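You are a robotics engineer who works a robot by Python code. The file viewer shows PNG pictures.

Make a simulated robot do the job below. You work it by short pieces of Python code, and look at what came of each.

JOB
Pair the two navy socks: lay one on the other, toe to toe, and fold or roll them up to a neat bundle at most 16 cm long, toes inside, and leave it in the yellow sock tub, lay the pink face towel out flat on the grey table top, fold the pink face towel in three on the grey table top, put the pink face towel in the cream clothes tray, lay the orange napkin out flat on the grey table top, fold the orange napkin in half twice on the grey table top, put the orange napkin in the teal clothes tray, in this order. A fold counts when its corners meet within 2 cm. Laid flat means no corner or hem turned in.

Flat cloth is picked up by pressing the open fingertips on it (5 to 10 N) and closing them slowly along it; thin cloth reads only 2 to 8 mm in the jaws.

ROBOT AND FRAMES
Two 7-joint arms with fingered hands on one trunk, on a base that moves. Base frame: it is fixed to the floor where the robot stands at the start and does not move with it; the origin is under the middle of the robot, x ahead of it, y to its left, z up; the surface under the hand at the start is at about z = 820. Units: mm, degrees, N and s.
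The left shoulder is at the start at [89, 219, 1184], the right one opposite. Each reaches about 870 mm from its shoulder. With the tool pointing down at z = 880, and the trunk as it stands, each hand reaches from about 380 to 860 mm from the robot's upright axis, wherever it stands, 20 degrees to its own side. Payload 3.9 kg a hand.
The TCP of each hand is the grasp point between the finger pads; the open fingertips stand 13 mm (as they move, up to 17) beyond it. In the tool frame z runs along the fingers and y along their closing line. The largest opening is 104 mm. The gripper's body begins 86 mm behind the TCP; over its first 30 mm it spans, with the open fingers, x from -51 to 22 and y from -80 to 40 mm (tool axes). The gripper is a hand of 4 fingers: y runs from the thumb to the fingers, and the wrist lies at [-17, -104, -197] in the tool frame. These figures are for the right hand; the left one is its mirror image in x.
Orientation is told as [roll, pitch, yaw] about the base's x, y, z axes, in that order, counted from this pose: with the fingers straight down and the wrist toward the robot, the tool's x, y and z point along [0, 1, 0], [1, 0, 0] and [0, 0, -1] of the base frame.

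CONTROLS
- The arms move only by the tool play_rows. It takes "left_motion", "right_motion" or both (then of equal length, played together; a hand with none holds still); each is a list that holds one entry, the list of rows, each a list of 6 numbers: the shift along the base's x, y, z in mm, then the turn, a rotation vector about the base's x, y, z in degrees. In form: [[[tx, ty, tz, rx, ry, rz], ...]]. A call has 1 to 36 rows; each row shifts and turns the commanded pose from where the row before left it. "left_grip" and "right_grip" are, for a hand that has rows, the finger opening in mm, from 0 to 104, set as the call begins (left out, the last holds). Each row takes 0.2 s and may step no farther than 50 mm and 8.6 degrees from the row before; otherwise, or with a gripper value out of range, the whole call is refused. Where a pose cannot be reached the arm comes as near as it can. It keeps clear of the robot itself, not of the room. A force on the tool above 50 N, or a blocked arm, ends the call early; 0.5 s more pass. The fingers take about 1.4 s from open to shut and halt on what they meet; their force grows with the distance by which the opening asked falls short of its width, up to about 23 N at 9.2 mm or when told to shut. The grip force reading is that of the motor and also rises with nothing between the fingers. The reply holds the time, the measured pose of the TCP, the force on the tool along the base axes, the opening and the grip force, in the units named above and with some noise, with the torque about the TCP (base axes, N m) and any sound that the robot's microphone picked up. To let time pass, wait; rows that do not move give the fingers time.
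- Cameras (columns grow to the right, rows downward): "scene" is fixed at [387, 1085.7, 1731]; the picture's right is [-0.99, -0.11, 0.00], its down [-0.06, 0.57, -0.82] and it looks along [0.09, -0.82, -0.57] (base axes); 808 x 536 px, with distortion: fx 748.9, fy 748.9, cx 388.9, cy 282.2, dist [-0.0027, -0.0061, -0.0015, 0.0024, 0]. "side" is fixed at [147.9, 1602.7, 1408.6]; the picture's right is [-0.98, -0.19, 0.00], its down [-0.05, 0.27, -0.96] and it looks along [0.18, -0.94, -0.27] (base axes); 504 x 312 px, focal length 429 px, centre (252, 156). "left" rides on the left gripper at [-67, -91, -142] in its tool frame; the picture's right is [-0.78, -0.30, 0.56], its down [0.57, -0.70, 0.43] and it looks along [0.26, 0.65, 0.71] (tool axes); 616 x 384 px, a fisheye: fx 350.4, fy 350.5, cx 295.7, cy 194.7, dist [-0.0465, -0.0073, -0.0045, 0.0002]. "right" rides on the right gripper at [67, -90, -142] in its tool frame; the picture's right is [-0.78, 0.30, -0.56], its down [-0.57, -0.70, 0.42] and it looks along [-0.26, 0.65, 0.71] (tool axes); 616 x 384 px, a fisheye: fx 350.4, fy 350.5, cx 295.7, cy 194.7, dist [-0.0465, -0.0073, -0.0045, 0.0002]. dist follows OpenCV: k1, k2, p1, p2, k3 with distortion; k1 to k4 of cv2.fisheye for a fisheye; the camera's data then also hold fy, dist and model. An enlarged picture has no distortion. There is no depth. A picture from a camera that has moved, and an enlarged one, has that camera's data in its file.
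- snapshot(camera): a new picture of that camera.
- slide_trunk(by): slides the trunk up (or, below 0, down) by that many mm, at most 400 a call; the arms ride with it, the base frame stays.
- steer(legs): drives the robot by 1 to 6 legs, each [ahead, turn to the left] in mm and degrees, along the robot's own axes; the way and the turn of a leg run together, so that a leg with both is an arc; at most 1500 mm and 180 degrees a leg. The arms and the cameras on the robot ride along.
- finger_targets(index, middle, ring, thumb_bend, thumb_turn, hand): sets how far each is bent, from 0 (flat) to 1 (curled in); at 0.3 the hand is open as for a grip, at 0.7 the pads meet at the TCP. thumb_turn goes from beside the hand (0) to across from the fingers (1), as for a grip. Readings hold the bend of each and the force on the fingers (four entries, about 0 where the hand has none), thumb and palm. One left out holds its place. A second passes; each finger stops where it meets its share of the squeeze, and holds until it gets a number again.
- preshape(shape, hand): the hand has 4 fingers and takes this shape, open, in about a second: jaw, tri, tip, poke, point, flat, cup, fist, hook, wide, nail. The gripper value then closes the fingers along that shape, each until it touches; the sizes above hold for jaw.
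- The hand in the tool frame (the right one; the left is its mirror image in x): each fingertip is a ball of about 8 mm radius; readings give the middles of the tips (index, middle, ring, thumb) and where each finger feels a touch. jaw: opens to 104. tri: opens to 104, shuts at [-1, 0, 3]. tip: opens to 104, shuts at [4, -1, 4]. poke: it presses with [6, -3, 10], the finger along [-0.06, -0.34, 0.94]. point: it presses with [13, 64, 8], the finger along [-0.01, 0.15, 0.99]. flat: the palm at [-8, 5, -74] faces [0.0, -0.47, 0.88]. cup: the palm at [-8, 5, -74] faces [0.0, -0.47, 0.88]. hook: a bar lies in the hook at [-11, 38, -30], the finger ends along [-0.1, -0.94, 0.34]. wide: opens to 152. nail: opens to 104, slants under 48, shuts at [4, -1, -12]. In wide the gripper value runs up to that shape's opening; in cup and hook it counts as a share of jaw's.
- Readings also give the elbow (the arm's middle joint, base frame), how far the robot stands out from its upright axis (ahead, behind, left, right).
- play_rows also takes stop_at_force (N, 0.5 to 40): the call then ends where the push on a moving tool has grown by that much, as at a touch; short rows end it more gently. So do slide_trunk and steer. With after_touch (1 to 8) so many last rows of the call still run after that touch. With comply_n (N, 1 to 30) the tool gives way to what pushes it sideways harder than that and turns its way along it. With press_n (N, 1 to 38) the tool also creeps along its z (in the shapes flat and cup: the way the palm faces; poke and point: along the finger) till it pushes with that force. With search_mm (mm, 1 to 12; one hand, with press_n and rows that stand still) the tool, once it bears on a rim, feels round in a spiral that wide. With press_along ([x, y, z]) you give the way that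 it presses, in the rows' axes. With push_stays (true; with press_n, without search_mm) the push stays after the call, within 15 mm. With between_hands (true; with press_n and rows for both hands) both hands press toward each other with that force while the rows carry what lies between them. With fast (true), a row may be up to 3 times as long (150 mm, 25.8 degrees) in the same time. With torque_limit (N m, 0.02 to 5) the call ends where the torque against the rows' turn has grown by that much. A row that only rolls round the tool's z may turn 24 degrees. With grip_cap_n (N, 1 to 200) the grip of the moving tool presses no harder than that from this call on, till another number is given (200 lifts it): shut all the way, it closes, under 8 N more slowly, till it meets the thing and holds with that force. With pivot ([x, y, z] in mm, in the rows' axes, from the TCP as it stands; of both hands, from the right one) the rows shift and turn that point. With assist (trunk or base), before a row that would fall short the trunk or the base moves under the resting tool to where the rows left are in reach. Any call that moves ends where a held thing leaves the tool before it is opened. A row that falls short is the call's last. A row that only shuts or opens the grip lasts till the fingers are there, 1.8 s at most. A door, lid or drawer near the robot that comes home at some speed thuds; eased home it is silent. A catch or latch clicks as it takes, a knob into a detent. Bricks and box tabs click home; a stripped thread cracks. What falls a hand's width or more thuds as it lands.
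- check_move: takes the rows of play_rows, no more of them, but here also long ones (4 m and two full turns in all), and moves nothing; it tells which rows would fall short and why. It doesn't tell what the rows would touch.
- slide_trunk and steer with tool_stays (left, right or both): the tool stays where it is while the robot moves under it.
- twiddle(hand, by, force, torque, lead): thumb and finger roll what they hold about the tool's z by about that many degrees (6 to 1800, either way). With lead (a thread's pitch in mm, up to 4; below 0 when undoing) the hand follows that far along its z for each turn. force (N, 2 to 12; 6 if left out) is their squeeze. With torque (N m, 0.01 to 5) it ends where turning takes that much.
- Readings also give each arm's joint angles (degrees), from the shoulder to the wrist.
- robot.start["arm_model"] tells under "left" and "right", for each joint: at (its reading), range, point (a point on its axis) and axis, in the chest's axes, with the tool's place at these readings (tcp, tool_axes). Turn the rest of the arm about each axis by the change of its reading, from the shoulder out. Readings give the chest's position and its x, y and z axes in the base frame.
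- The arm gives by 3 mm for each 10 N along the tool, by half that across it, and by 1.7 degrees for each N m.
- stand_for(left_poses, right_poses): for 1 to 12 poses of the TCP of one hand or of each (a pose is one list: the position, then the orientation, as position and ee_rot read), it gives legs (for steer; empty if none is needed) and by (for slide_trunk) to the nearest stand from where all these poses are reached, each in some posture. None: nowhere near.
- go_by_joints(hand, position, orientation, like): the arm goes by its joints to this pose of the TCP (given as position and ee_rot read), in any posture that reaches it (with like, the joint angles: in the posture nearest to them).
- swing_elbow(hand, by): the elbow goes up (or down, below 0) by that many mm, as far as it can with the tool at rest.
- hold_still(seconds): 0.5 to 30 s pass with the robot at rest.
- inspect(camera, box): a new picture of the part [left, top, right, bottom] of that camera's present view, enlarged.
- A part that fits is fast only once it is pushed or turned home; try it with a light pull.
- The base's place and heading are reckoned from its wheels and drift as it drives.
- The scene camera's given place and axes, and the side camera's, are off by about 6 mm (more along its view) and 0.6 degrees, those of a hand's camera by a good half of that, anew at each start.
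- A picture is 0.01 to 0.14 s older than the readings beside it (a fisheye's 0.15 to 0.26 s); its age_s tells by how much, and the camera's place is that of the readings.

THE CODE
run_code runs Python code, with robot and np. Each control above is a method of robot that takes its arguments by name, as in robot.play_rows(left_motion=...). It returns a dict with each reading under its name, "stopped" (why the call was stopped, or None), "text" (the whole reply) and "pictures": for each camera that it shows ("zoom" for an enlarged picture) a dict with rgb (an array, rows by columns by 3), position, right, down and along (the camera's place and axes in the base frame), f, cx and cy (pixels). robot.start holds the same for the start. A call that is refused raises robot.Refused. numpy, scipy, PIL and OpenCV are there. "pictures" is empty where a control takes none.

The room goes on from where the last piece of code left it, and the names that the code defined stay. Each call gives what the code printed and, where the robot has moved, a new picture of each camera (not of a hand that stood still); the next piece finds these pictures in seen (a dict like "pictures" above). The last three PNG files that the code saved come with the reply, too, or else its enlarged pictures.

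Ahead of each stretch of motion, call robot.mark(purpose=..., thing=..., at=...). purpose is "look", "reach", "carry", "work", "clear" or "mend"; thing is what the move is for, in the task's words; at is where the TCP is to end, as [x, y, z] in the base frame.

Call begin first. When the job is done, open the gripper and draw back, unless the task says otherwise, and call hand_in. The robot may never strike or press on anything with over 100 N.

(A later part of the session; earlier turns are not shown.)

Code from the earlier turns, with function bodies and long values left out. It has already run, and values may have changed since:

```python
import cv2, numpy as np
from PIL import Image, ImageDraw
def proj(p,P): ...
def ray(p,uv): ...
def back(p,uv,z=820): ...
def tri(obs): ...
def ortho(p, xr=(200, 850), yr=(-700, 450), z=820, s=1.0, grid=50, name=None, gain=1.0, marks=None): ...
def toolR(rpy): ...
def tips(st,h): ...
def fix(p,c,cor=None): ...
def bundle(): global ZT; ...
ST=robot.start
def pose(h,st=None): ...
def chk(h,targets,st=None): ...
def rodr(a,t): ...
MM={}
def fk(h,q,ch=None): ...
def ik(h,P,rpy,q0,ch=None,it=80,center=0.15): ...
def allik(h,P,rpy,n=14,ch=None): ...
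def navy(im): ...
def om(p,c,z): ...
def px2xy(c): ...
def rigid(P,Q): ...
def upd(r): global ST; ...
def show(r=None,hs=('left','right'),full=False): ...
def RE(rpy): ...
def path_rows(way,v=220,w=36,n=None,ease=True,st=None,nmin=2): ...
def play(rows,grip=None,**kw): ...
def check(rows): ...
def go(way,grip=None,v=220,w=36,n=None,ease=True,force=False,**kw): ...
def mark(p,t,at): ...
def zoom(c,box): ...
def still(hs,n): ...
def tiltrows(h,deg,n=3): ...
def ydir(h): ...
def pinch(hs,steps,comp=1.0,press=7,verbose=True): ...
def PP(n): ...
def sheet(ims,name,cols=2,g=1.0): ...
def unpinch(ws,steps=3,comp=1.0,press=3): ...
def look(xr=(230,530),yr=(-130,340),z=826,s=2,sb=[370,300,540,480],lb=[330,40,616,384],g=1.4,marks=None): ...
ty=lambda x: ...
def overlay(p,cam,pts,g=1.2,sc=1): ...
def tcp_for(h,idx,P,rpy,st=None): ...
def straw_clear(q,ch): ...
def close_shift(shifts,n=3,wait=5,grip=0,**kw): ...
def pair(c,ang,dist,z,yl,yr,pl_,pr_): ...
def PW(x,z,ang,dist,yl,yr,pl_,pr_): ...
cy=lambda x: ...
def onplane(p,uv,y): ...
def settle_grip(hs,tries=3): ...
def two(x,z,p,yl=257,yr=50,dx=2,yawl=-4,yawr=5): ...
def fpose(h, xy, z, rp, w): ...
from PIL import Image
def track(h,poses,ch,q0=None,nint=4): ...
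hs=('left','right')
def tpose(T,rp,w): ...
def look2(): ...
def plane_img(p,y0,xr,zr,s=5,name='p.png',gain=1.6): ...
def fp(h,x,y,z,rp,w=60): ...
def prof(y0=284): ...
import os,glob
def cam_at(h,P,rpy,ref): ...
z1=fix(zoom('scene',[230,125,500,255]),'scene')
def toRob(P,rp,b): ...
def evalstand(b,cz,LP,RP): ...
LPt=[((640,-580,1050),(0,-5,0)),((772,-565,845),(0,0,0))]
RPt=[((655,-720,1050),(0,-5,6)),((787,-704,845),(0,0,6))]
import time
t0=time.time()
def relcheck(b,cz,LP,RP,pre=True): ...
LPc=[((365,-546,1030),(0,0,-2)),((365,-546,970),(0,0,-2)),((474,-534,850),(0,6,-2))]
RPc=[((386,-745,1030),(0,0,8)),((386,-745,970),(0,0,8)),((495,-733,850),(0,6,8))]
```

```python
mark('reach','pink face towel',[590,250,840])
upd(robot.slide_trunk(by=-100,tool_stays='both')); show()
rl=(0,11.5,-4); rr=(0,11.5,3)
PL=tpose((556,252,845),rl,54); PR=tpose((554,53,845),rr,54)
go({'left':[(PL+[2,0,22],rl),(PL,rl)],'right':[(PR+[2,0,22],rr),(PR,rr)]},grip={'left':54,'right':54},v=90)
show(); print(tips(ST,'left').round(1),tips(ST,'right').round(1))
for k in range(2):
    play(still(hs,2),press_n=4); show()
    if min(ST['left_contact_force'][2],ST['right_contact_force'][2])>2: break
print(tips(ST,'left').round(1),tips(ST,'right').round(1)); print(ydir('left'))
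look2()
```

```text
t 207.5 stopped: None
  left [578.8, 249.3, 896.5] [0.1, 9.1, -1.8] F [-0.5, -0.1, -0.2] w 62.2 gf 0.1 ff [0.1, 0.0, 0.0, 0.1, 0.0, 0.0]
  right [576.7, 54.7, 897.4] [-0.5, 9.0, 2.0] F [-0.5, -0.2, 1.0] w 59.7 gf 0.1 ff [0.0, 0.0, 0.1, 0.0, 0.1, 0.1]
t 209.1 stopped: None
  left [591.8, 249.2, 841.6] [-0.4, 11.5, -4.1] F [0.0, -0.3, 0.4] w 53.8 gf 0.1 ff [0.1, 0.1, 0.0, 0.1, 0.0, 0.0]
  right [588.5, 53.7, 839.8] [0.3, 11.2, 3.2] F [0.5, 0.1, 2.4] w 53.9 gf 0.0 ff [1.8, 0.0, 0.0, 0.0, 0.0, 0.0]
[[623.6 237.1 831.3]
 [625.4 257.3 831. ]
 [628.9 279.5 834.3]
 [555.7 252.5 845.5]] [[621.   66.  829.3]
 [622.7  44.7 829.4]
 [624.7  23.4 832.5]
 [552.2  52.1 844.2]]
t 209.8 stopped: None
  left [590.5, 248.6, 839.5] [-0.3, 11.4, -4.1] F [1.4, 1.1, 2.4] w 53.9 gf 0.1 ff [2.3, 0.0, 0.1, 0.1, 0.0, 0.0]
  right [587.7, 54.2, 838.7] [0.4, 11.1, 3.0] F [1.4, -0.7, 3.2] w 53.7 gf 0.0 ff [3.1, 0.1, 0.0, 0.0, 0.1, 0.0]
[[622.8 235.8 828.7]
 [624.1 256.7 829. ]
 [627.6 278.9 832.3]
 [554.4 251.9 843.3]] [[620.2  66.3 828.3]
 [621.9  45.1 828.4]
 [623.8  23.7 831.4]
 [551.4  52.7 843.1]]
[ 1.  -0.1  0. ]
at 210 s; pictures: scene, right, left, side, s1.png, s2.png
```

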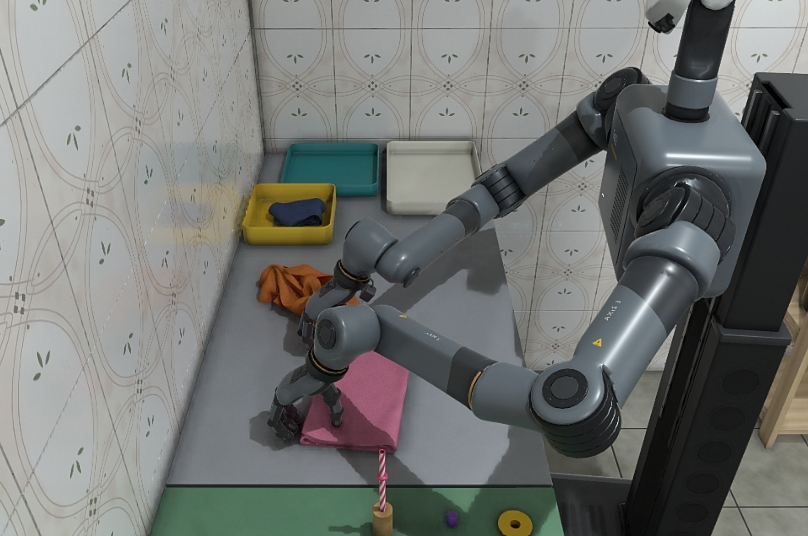

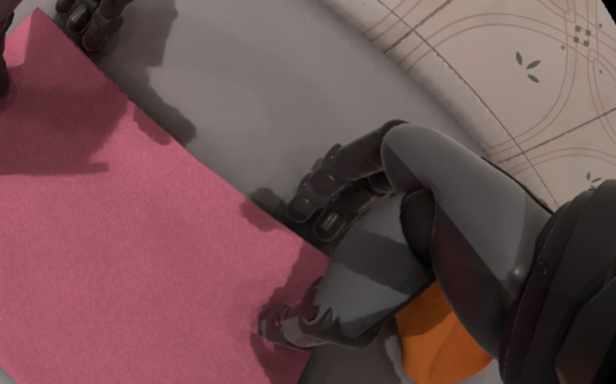

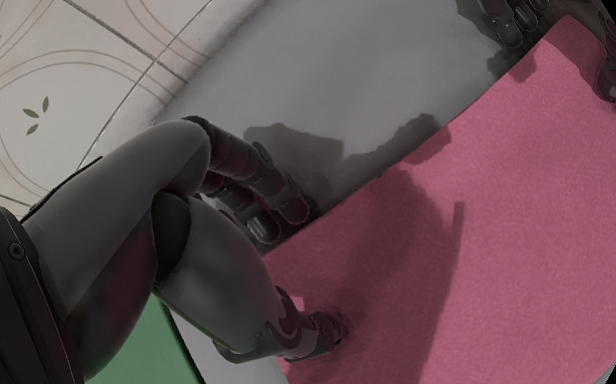

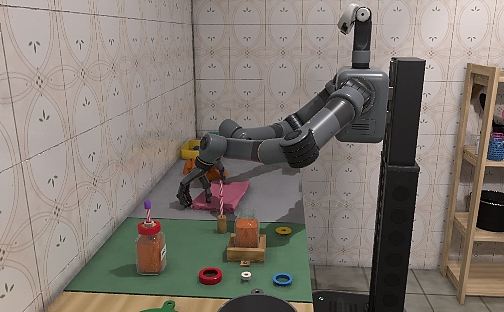

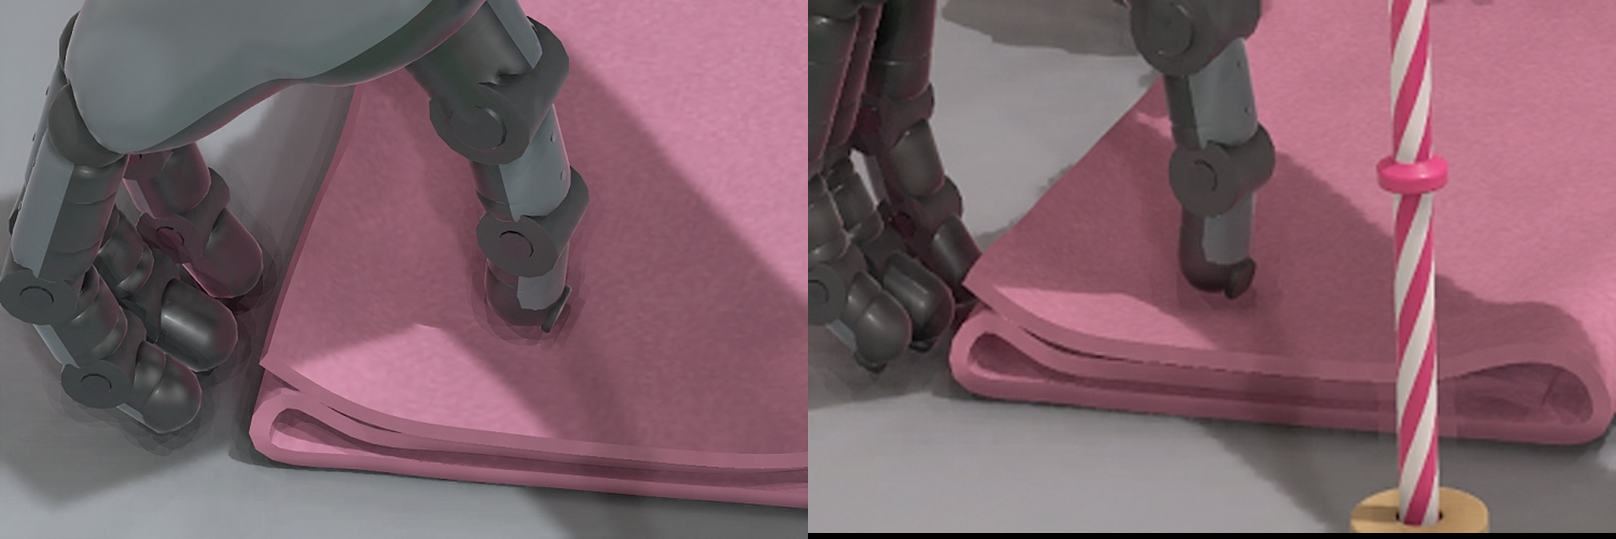

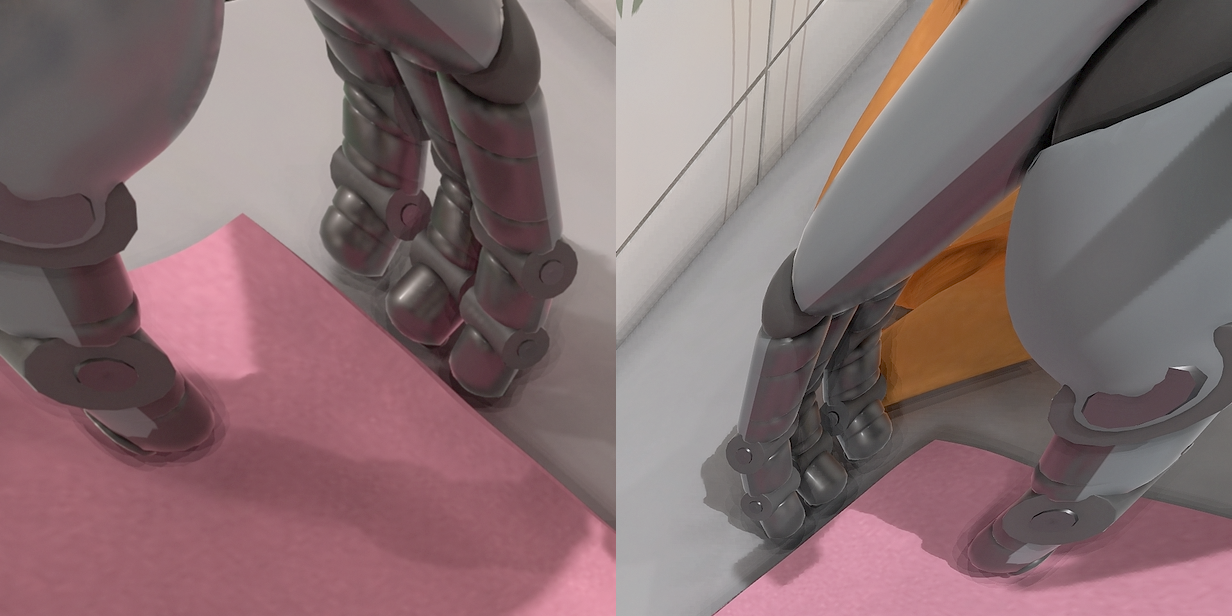

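```python
mark('reach','pink face towel',[570,250,841])
pinch(hs,[41,28],comp=-1.0,press=3)
print(tips(ST,'left').round(1),tips(ST,'right').round(1))
look2()
```

```text
t 210.7 stopped: None
  left [585.1, 249.9, 837.1] [-0.4, 11.5, -4.0] F [-0.8, 0.5, 0.7] w 37.6 gf 6.2 ff [0.0, 0.0, 0.0, 0.0, 0.1, 0.0]
  right [582.7, 54.1, 837.8] [0.4, 11.4, 3.1] F [-0.5, 0.0, 2.5] w 36.3 gf 5.9 ff [0.0, 0.1, 0.0, 0.0, 0.1, 0.0]
t 211.6 stopped: None
  left [578.9, 250.4, 836.5] [-0.4, 11.5, -4.0] F [1.0, -1.3, 1.9] w 20.1 gf 2.9 ff [0.1, 0.0, 0.0, 0.0, 0.1, 0.0]
  right [575.5, 53.9, 837.7] [0.4, 11.4, 3.1] F [1.1, 0.1, 2.9] w 21.3 gf 2.4 ff [0.0, 0.0, 0.0, 0.0, 0.1, 0.0]
[[593.1 241.7 830.5]
 [594.6 260.1 830.3]
 [595.  280.1 833.5]
 [569.  249.7 838.6]] [[590.7  62.2 831.7]
 [593.7  44.6 832.3]
 [591.5  24.  834.8]
 [563.8  54.4 839.4]]
at 212 s; pictures: scene, right, left, side, s1.png, s2.png
```

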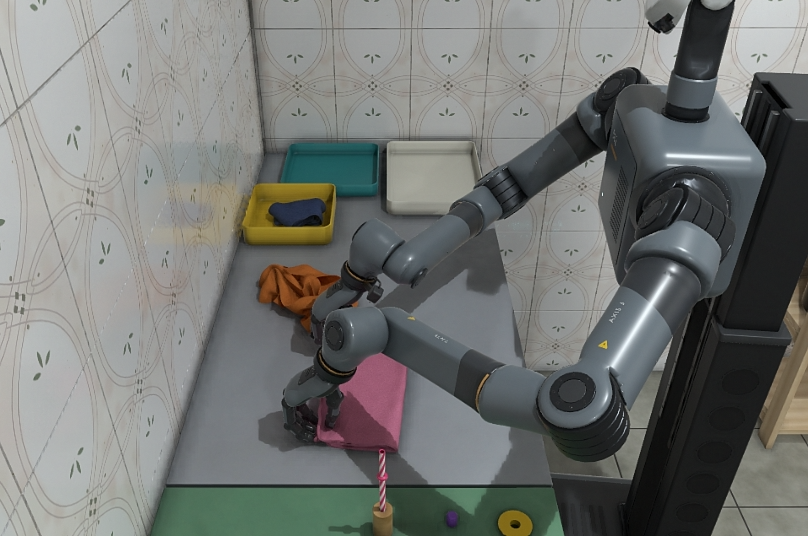

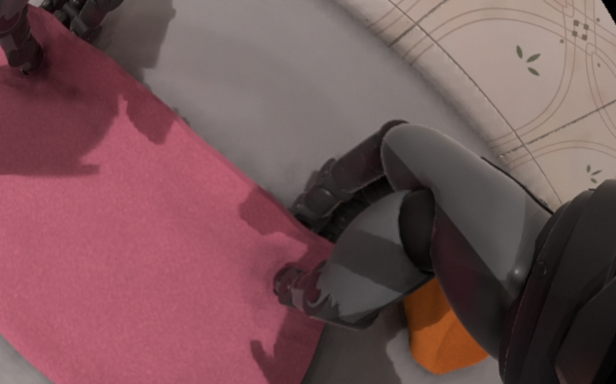

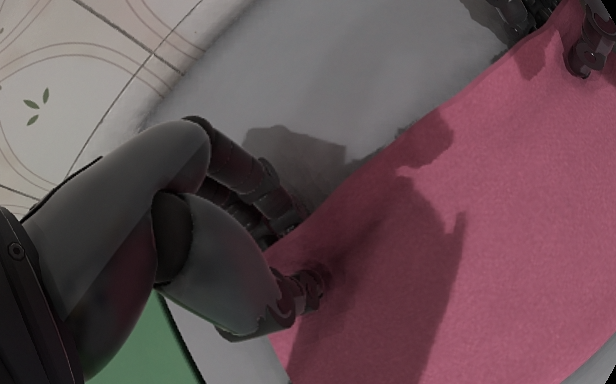

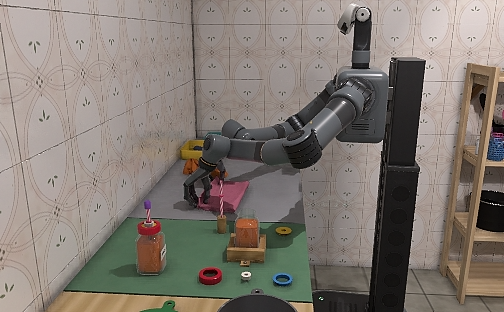

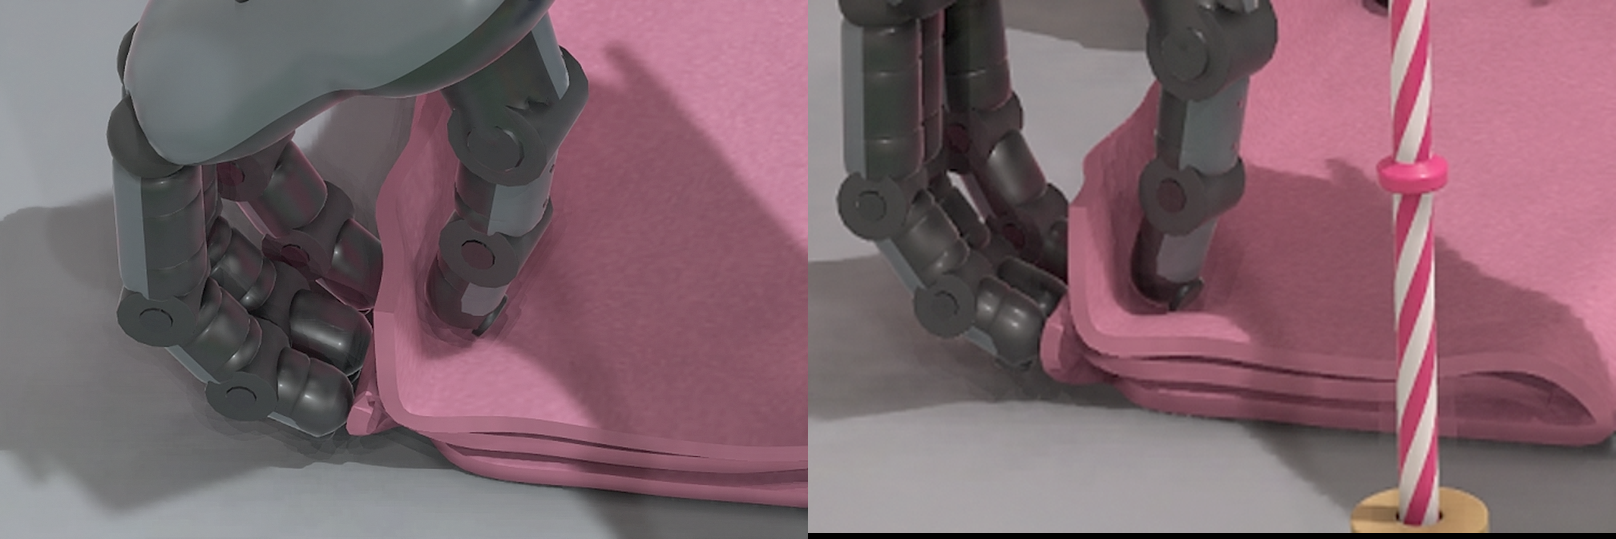

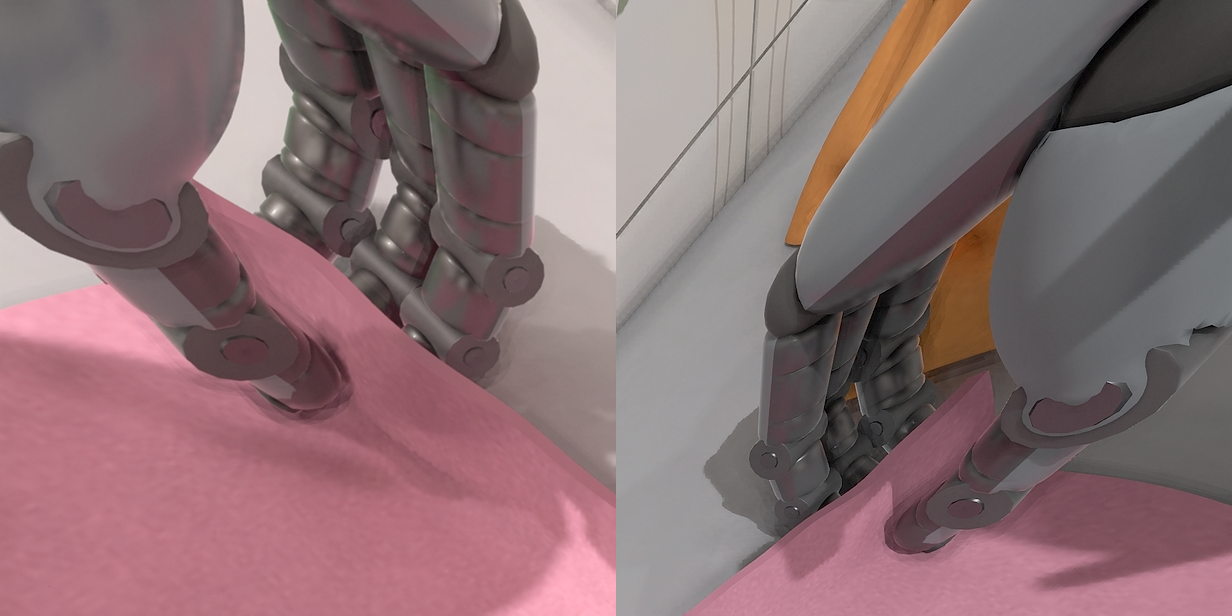

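```python
close_shift({'left':(-3,0,0.5),'right':(-3,0,0.5)},n=2,wait=3); settle_grip(hs); show()
print(tips(ST,'left').round(1),tips(ST,'right').round(1))
mark('carry','pink face towel',[565,250,880])
go({'left':[((566,250,880),(0,9,-4))],'right':[((563,54,880),(0,9,3))]},v=70)
show(); look2()
```

```text
t 214.0 stopped: None
  left [574.1, 249.7, 838.3] [-0.4, 11.5, -4.0] F [1.6, -1.3, 2.8] w 7.9 gf 22.8 ff [0.1, 0.1, 0.0, 0.1, 0.1, 0.0]
  right [571.2, 54.0, 837.5] [0.5, 11.4, 3.1] F [1.3, 1.5, 3.4] w 8.7 gf 23.6 ff [0.0, 0.0, 0.0, 0.0, 0.1, 0.0]
[[584.3 240.7 833.2]
 [584.5 260.5 832.7]
 [583.2 279.4 836.9]
 [566.7 248.7 838.8]] [[582.   62.2 832.4]
 [582.1  43.8 832.4]
 [580.6  24.6 835.7]
 [563.8  55.2 838. ]]
t 215.3 stopped: None
  left [567.1, 250.0, 879.4] [0.0, 9.2, -3.8] F [0.1, -1.0, -1.3] w 3.3 gf 23.0 ff [0.0, 0.0, 0.0, 0.1, 0.1, 0.1]
  right [565.2, 53.7, 880.3] [0.0, 9.4, 2.9] F [-0.1, -0.1, -0.1] w 3.9 gf 23.1 ff [0.0, 0.0, 0.1, 0.0, 0.0, 0.1]
at 215 s; pictures: scene, right, left, side, s1.png, s2.png
```

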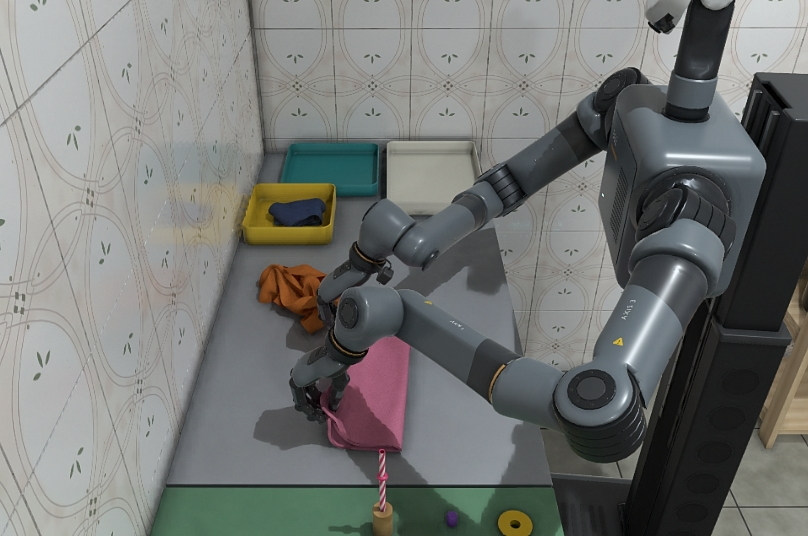

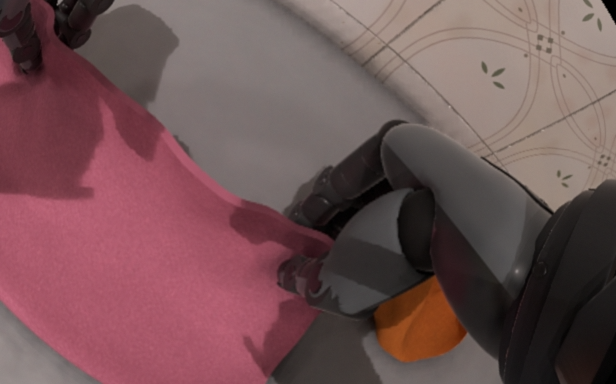

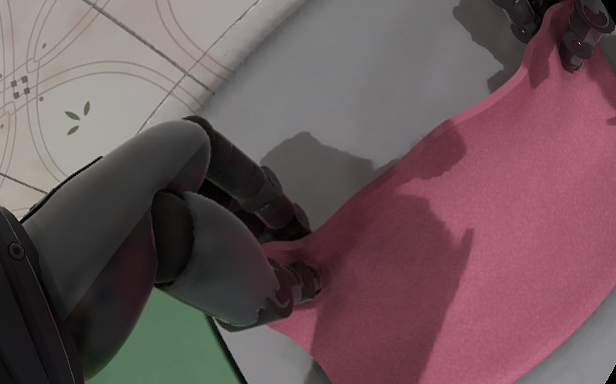

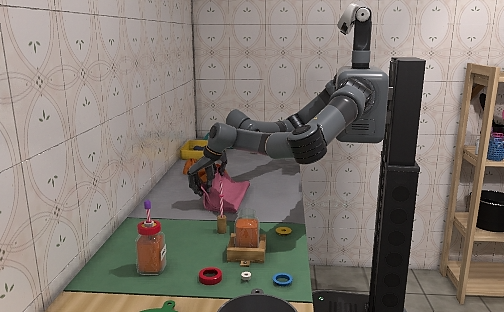

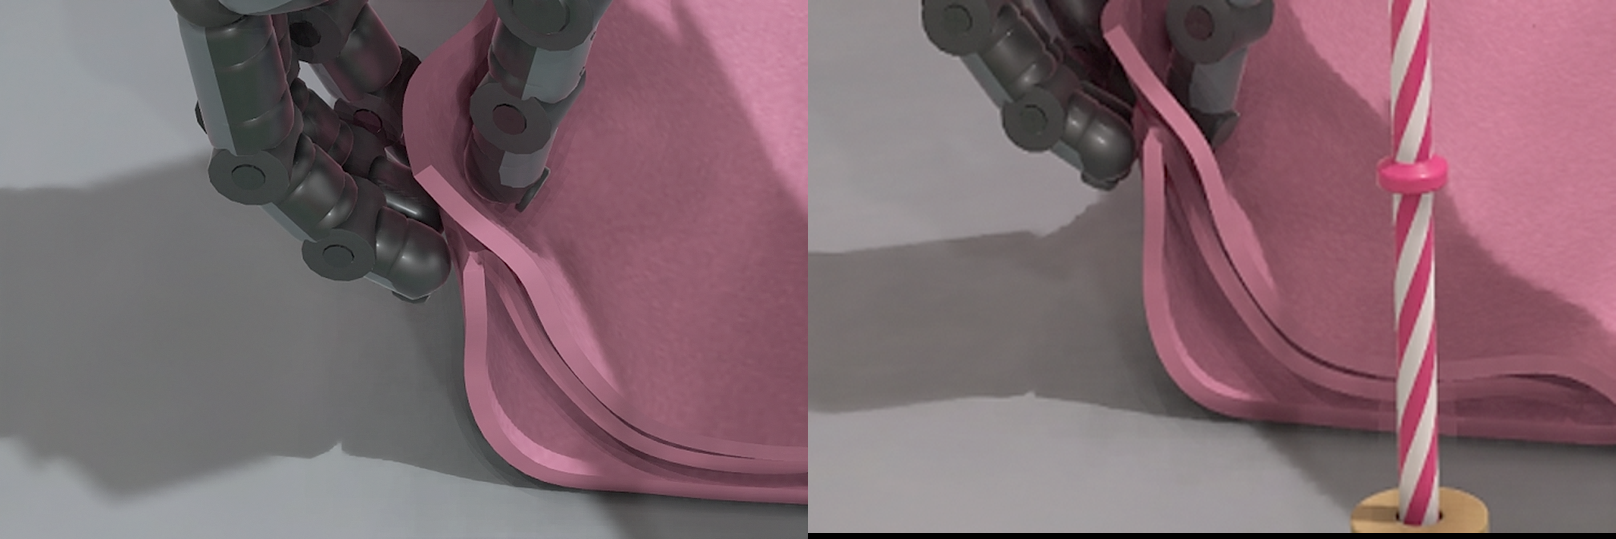

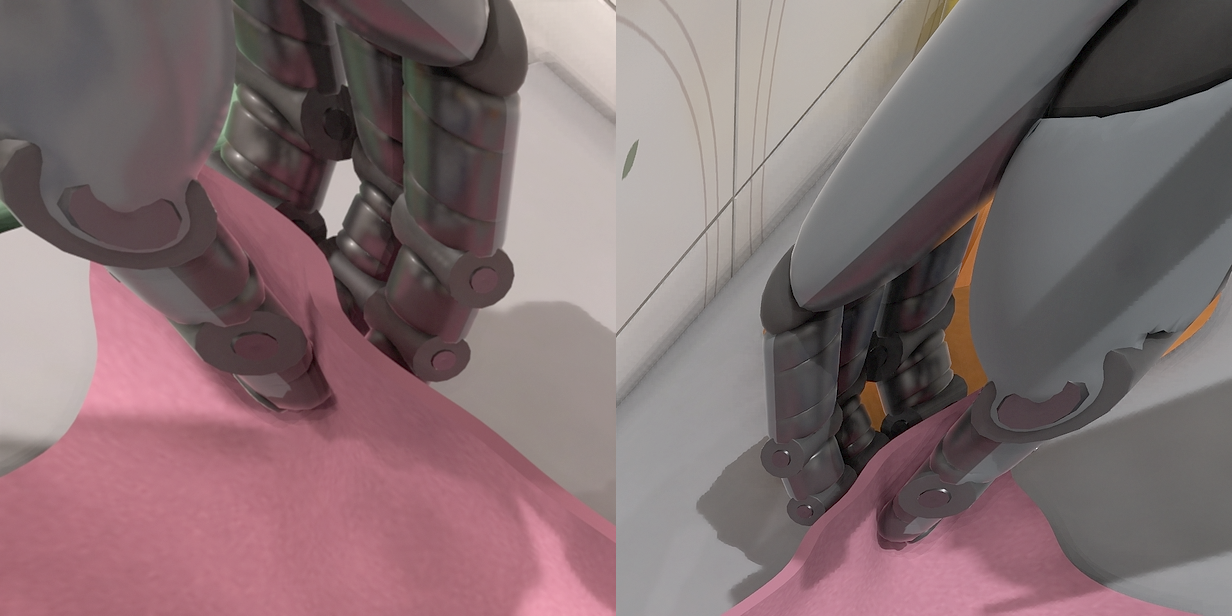

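```python
mark('carry','pink face towel',[505,249,1030])
pts=[(535,925,6),(510,975,3),(505,1030,2)]
go({'left':[((x,249.5,z),(0,p,-4)) for x,z,p in pts],'right':[((x-2,54.5,z),(0,p,3)) for x,z,p in pts]},v=110)
show(full=True)
a=fix(zoom('scene',[300,280,440,450]),'scene'); b=fix(zoom('side',[180,130,260,215]),'side')
i1=plane_img(a,284,(440,570),(860,1070),4); i2=plane_img(b,284,(440,570),(860,1070),4)
Image.fromarray(np.hstack([i1,i2])).save('p.png')
```

```text
t 217.8 stopped: None
  left [504.4, 251.6, 1029.1] [0.5, 2.0, -4.2] F [-0.2, -0.9, 0.2] w 2.3 gf 22.8 ff [0.0, 0.0, 0.0, 0.0, 0.0, 0.1]
     q [26.1, 91.5, -28.4, 138.2, 59.8, -65.1, 58.6] elbow [140.9, 506.9, 1229.6] tips [[-9.0, 11.0, 4.4], [10.5, 10.1, 4.3], [30.4, 3.0, 1.9], [-0.7, -8.0, 2.7]]
  right [501.9, 54.2, 1029.8] [0.0, 1.7, 3.0] F [-0.6, 0.6, 0.0] w 3.8 gf 23.0 ff [0.0, 0.0, 0.0, 0.1, 0.0, 0.0]
     q [46.9, 14.6, -48.7, 115.5, 17.2, -111.1, 65.0] elbow [309.1, -240.9, 1033.5] tips [[8.0, 10.9, 4.1], [-10.9, 9.6, 4.1], [-30.3, 3.9, -0.5], [-0.3, -6.8, 1.4]]
at 218 s; pictures: scene, right, left, side, p.png
```

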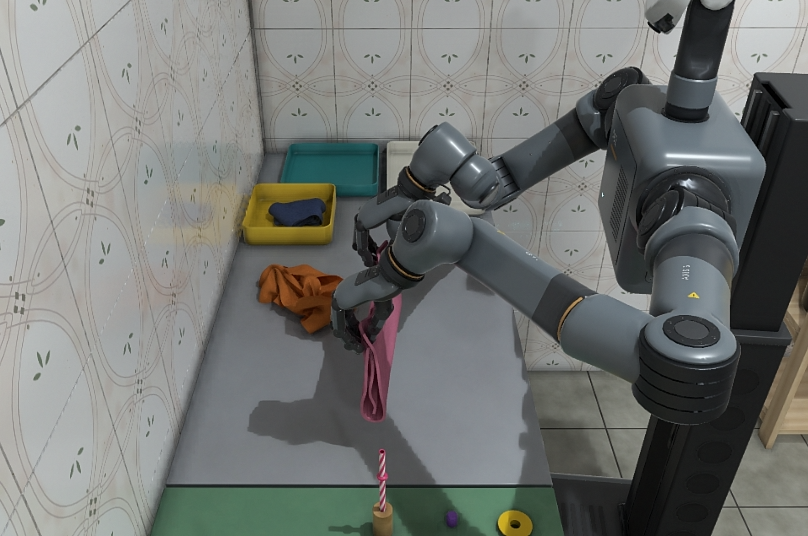

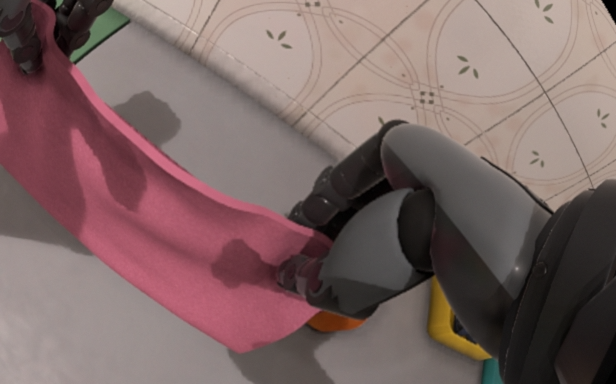

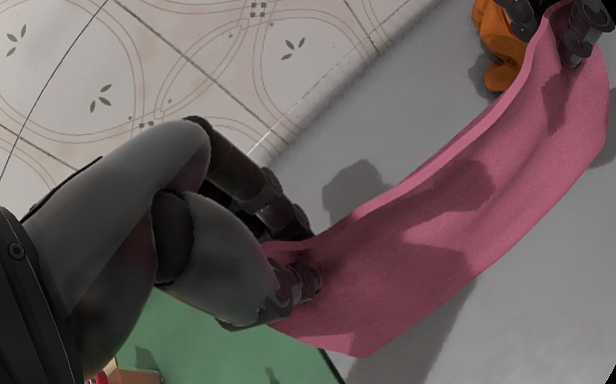

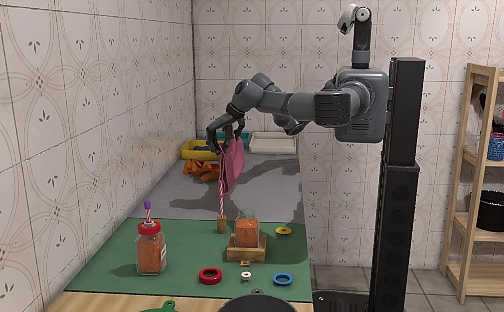

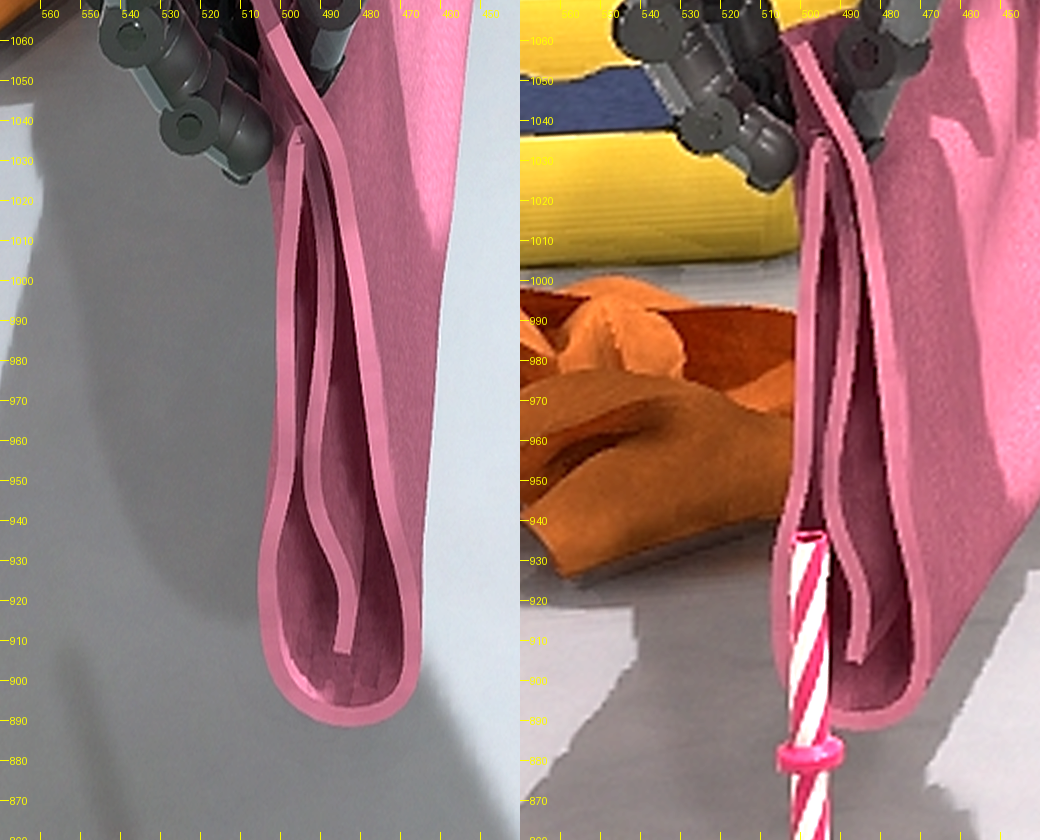

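```python
import shutil,importlib
print(shutil.which('gcc'),shutil.which('cc'),shutil.which('g++'),importlib.util.find_spec('numba'),os.cpu_count())
```

```text
None None None None 2
at 218 s; pictures: none, as the robot has not moved
```

```python
class Strip:
    def __init__(S,X,h,c=12.5,th=4.5,mu_t=0.6,mu_c=0.9):
        S.X=X.copy();S.V=np.zeros_like(X);S.h=h;S.g=9810.;S.EI=c**3*S.g;S.EA=1.5e8;S.th=th;S.mu_t=mu_t;S.mu_c=mu_c;S.pin=None;S.dt=3.5e-4;S.k=2e6
    def copy(S):
        import copy;return copy.deepcopy(S)
    def pairs(S):
        X=S.X;M=(X[1:]+X[:-1])/2;D=np.linalg.norm(X[:,None]-M[None],axis=2)
        i,j=np.nonzero(D<S.th+S.h*0.5+4);m=np.abs(i-j-0.5)>2.2
        if S.pin is not None:
            pm=np.zeros(len(X),bool);pm[S.pin]=True;m&=~(pm[i]&(pm[j]|pm[j+1]))
        S.I,S.J=i[m],j[m]
    def run(S,T,path=None):
        n=int(T/S.dt);X=S.X;V=S.V;h=S.h;N=len(X);dt=S.dt
        for it in range(n):
            if it%20==0:S.pairs()
            E=X[1:]-X[:-1];l=np.sqrt((E*E).sum(1));t=E/l[:,None];F=np.zeros_like(X);F[:,1]=-h*S.g
            f=(S.EA*(l/h-1)+600*((V[1:]-V[:-1])*t).sum(1))[:,None]*t;F[:-1]+=f;F[1:]-=f
            ang=np.arctan2(t[:-1,0]*t[1:,1]-t[:-1,1]*t[1:,0],(t[:-1]*t[1:]).sum(1));Mo=np.r_[0,S.EI*ang/h,0]
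            nr=np.stack([-t[:,1],t[:,0]],1);q=((Mo[1:]-Mo[:-1])/l)[:,None]*nr;F[1:]+=q;F[:-1]-=q
            pen=np.maximum(S.th/2-X[:,1],0);Nn=S.k*pen;F[:,1]+=Nn-(pen>0)*2000*V[:,1]
            F[:,0]-=V[:,0]*np.minimum(S.mu_t*Nn/(np.abs(V[:,0])+1e-6),0.6*h/dt)
            I,J=S.I,S.J
            if len(I):
                u=np.clip(((X[I]-X[J])*t[J]).sum(1)/l[J],0,1)[:,None];d=X[I]-X[J]-E[J]*u;dn=np.sqrt((d*d).sum(1))+1e-9;a=dn<S.th
                if a.any():
                    I=I[a];J=J[a];u=u[a];nn=d[a]/dn[a,None];Nn=0.3*S.k*(S.th-dn[a]);vr=V[I]-V[J]*(1-u)-V[J+1]*u;vn=(vr*nn).sum(1);vt=vr-vn[:,None]*nn;vm=np.sqrt((vt*vt).sum(1))+1e-6
                    f=(Nn-300*vn)[:,None]*nn-vt*np.minimum(S.mu_c*Nn/vm,0.1*h/dt)[:,None]
                    for k in(0,1):F[:,k]+=np.bincount(I,f[:,k],N)-np.bincount(J,f[:,k]*(1-u[:,0]),N)-np.bincount(J+1,f[:,k]*u[:,0],N)
            V+=dt*(F/h-12*V);
            if S.pin is not None:
                P=path((it+1)/n) if path else S.P;S.P=P;a=np.radians(P[2]);Rm=np.array([[np.cos(a),np.sin(a)],[-np.sin(a),np.cos(a)]])
                V[S.pin]=(S.loc@Rm.T+P[:2]-X[S.pin])/dt
            X+=dt*V
    def move(S,way,v=100,settle=0.1):
        W=np.vstack([S.P,np.array(way,float)]);d=np.r_[0,np.cumsum(np.linalg.norm(np.diff(W[:,:2],axis=0),axis=1)+1e-3)]
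        S.run(d[-1]/v,lambda s:np.array([np.interp(s*d[-1],d,W[:,k]) for k in range(3)]));S.run(settle)
def resamp(P,h):
    P=np.array(P,float);d=np.r_[0,np.cumsum(np.linalg.norm(np.diff(P,axis=0),axis=1))];n=int(round(d[-1]/h));s=np.linspace(0,d[-1],n+1)
    return np.stack([np.interp(s,d,P[:,k]) for k in(0,1)],1),d[-1]/n
prof0=[(500,1060),(487,1032),(481,1005),(476,965),(467,920),(467,905),(473,894),(484,891),(493,893),(501,902),(503,925),(499,955),(499,1000),(497.5,1030),(495,1037),(492,1030),(489,1005),(493,965),(491,945),(485,922),(486,906)]
X0,h0=resamp(prof0,6.0);X0-= [504.4,820]
S=Strip(X0,h0);s_=np.arange(len(X0))*h0;S.pin=np.nonzero((abs(s_-30)<7)|(abs(s_-340)<10))[0];S.P=np.array([0,209.,0]);S.loc=X0[S.pin]-S.P[:2]
t0=time.time();S.run(0.8);print(time.time()-t0,len(X0),h0)
def draw(lst,name,xr=(-130,150),zr=(-5,250),s=2,cols=3):
    ims=[]
    for X,tx in lst:
        I=Image.new('RGB',(int((xr[1]-xr[0])*s),int((zr[1]-zr[0])*s)),'white');D=ImageDraw.Draw(I)
        f=lambda p:((xr[1]-p[0])*s,(zr[1]-p[1])*s)
        D.line([f((xr[0],0)),f((xr[1],0))],fill='black')
        for x in range(-200,300,20):D.line([f((x,0)),f((x,-4))],fill='black')
        D.line([f((0,0)),f((0,-5))],fill='red',width=3)
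        for i in range(len(X)-1):D.line([f(X[i]),f(X[i+1])],fill=[(220,0,0),(0,150,0),(0,0,220)][min(2,int(3*i/(len(X)-1)))],width=4)
        D.text((4,4),tx,fill='black');ims.append(np.array(I))
    while len(ims)%cols:ims.append(ims[0]*0+255)
    Image.fromarray(np.vstack([np.hstack(ims[i:i+cols]) for i in range(0,len(ims),cols)])).save(name)
draw([(X0,'measured'),(S.X,'model')],'m.png',cols=2);SH=S
```

```text
1.0120055675506592 80 5.995478233718777
at 218 s; pictures: m.png
```

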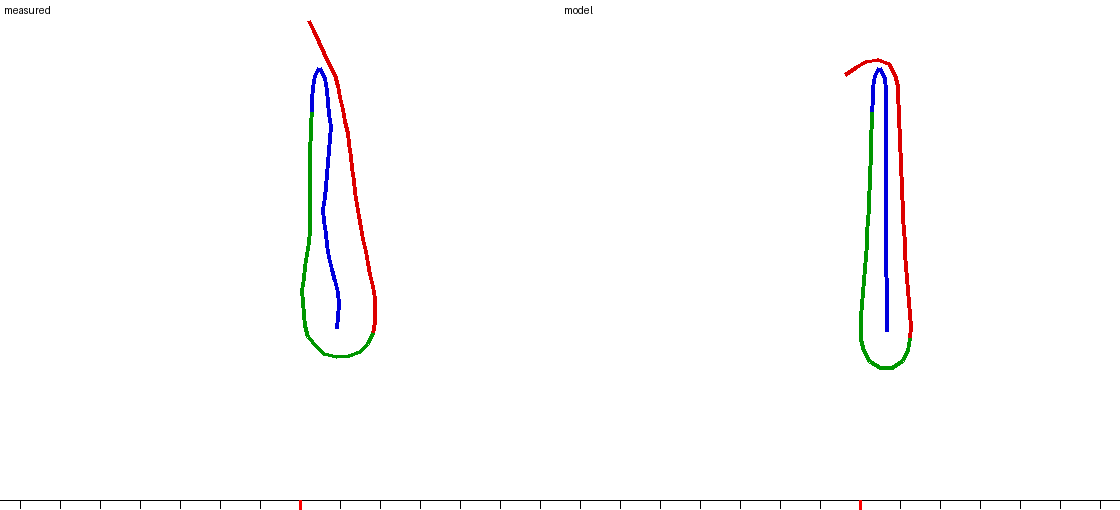

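```python
def mk(c,mu_t=0.6,mu_c=0.9):
    S=Strip(X0,h0,c=c,mu_t=mu_t,mu_c=mu_c);S.pin=np.nonzero((s_<37)|(abs(s_-340)<10))[0];S.P=np.array([0,209.,0]);S.loc=X0[S.pin]-S.P[:2];S.run(0.3);S.move([(0,150,0)],v=250,settle=0.1);return S
def stats(S):
    X=S.X;n=len(X)-1;f=lambda s:np.interp(s*n,np.arange(n+1),X[:,0])
    i2=np.argmin(X[:int(n*.55),0]);i1=int(n*.55)+np.argmax(X[int(n*.55):,0])
    return dict(s2=round(i2*h0),s1=round(i1*h0),x2=round(X[i2,0]),x1=round(X[i1,0]),over=round(X[0,0]-X[i1,0]),gap=round(X[-1,0]-X[i2,0]),e_top=round(X[0,0]-f(2/3)),e_in=round(X[-1,0]-f(1/3)))
def trial(S0_,segs,name):
    S=S0_.copy();out=[]
    for w in segs:S.move(w,v=120,settle=0.05);out.append((S.X.copy(),name+' '+str(w[-1])))
    S.pin=None;S.run(0.7);st=stats(S);print(name,st);out.append((S.X.copy(),str(st)[:80]));return out
t0=time.time();S15=mk(15)
o=trial(S15,[[(0,140,0),(15,128,0)],[(50,100,0)],[(90,65,8),(108,40,12)]],'naive')
o+=trial(S15,[[(0,141,0),(-25,120,0)],[(-8,114,0),(25,92,0)],[(60,62,8),(76,40,12)]],'back')
o+=trial(S15,[[(0,141,0),(-35,112,0)],[(-15,112,0),(18,92,0)],[(52,62,8),(68,40,12)]],'back2')
draw(o,'m.png',xr=(-90,160),zr=(-5,185),s=1.6,cols=4);print(time.time()-t0)
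```

```text
naive {'s2': 168, 's1': 330, 'x2': -24, 'x1': 132, 'over': 6, 'gap': 15, 'e_top': 18, 'e_in': 9}
back {'s2': 150, 's1': 312, 'x2': -39, 'x1': 114, 'over': -9, 'gap': 31, 'e_top': -7, 'e_in': 29}
back2 {'s2': 150, 's1': 306, 'x2': -42, 'x1': 109, 'over': -12, 'gap': 34, 'e_top': -8, 'e_in': 29}
12.267372846603394
at 218 s; pictures: m.png
```

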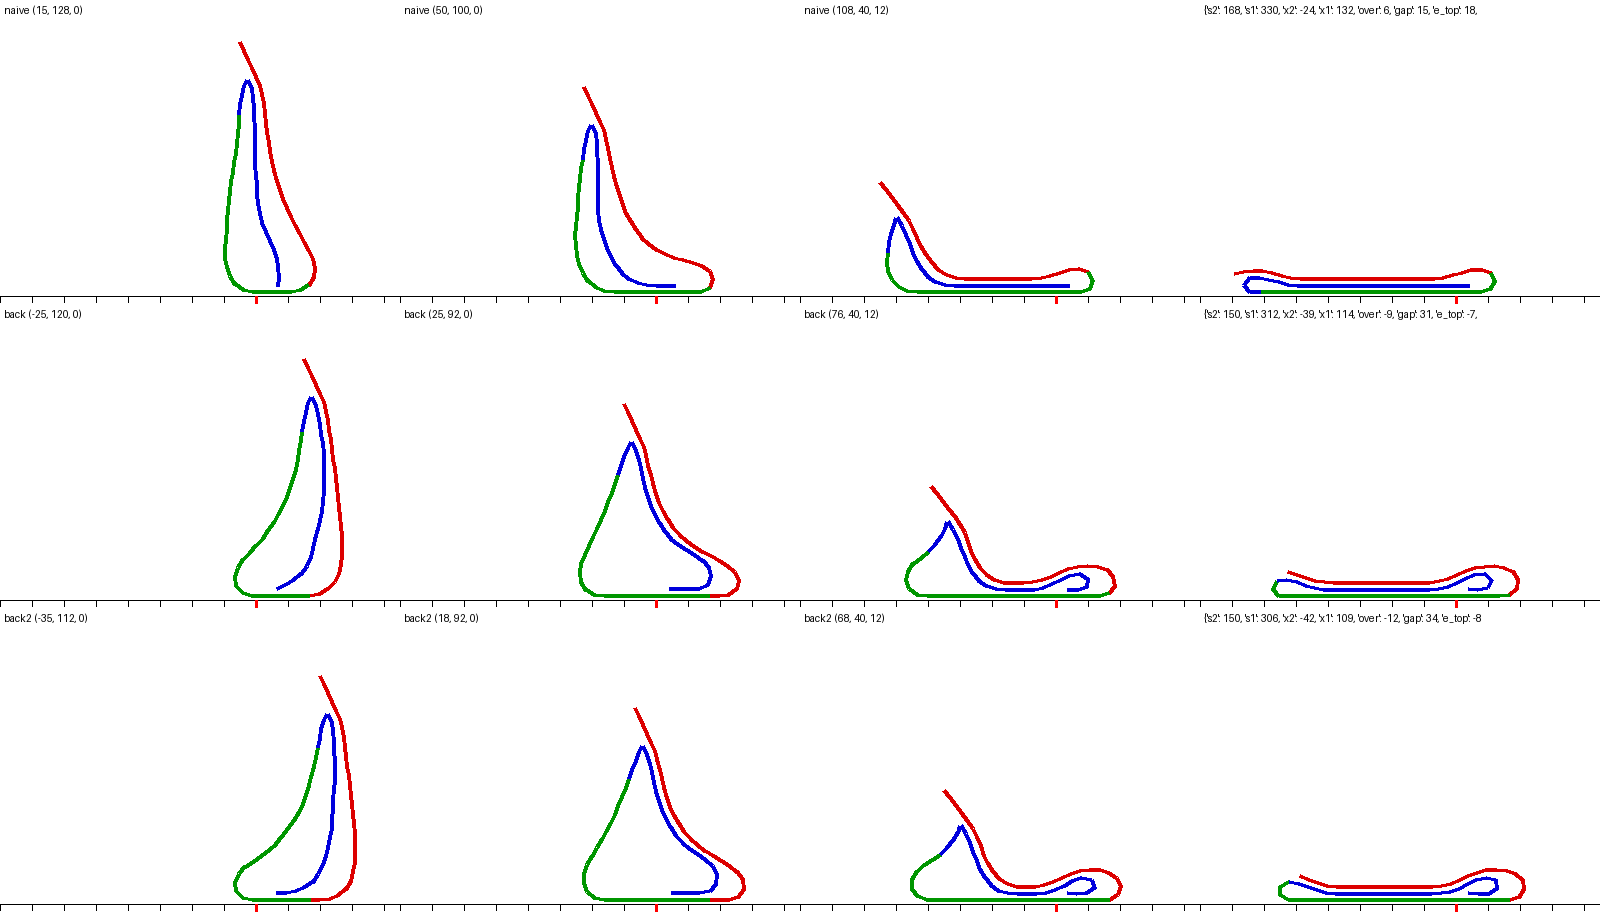

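```python
t0=time.time();o=[]
def pathv(b,zl,xf,mid=0):
    return [[(0,141,0),(-b,zl,0)],[(-b+16,zl-8,0),(-b+42+mid,98,0)],[((-b+42+mid+xf)/2+3,66,6),(xf,42,10)]]
for b,zl,xf in [(0,130,94),(0,124,92),(10,131,90),(10,126,88),(18,130,86)]:
    o+=trial(S15,pathv(b,zl,xf),f'b{b} z{zl} x{xf}')
draw(o,'m.png',xr=(-90,160),zr=(-5,175),s=1.3,cols=4);print(time.time()-t0)
```

```text
b0 z130 x94 {'s2': 162, 's1': 324, 'x2': -33, 'x1': 126, 'over': -5, 'gap': 14, 'e_top': 2, 'e_in': 14}
b0 z124 x92 {'s2': 156, 's1': 324, 'x2': -34, 'x1': 126, 'over': -7, 'gap': 14, 'e_top': 0, 'e_in': 14}
b10 z131 x90 {'s2': 162, 's1': 324, 'x2': -32, 'x1': 122, 'over': 0, 'gap': 6, 'e_top': 3, 'e_in': 5}
b10 z126 x88 {'s2': 156, 's1': 324, 'x2': -36, 'x1': 125, 'over': -10, 'gap': 16, 'e_top': -4, 'e_in': 16}
b18 z130 x86 {'s2': 156, 's1': 318, 'x2': -34, 'x1': 121, 'over': -2, 'gap': 5, 'e_top': 0, 'e_in': 4}
19.437808990478516
at 218 s; pictures: m.png
```

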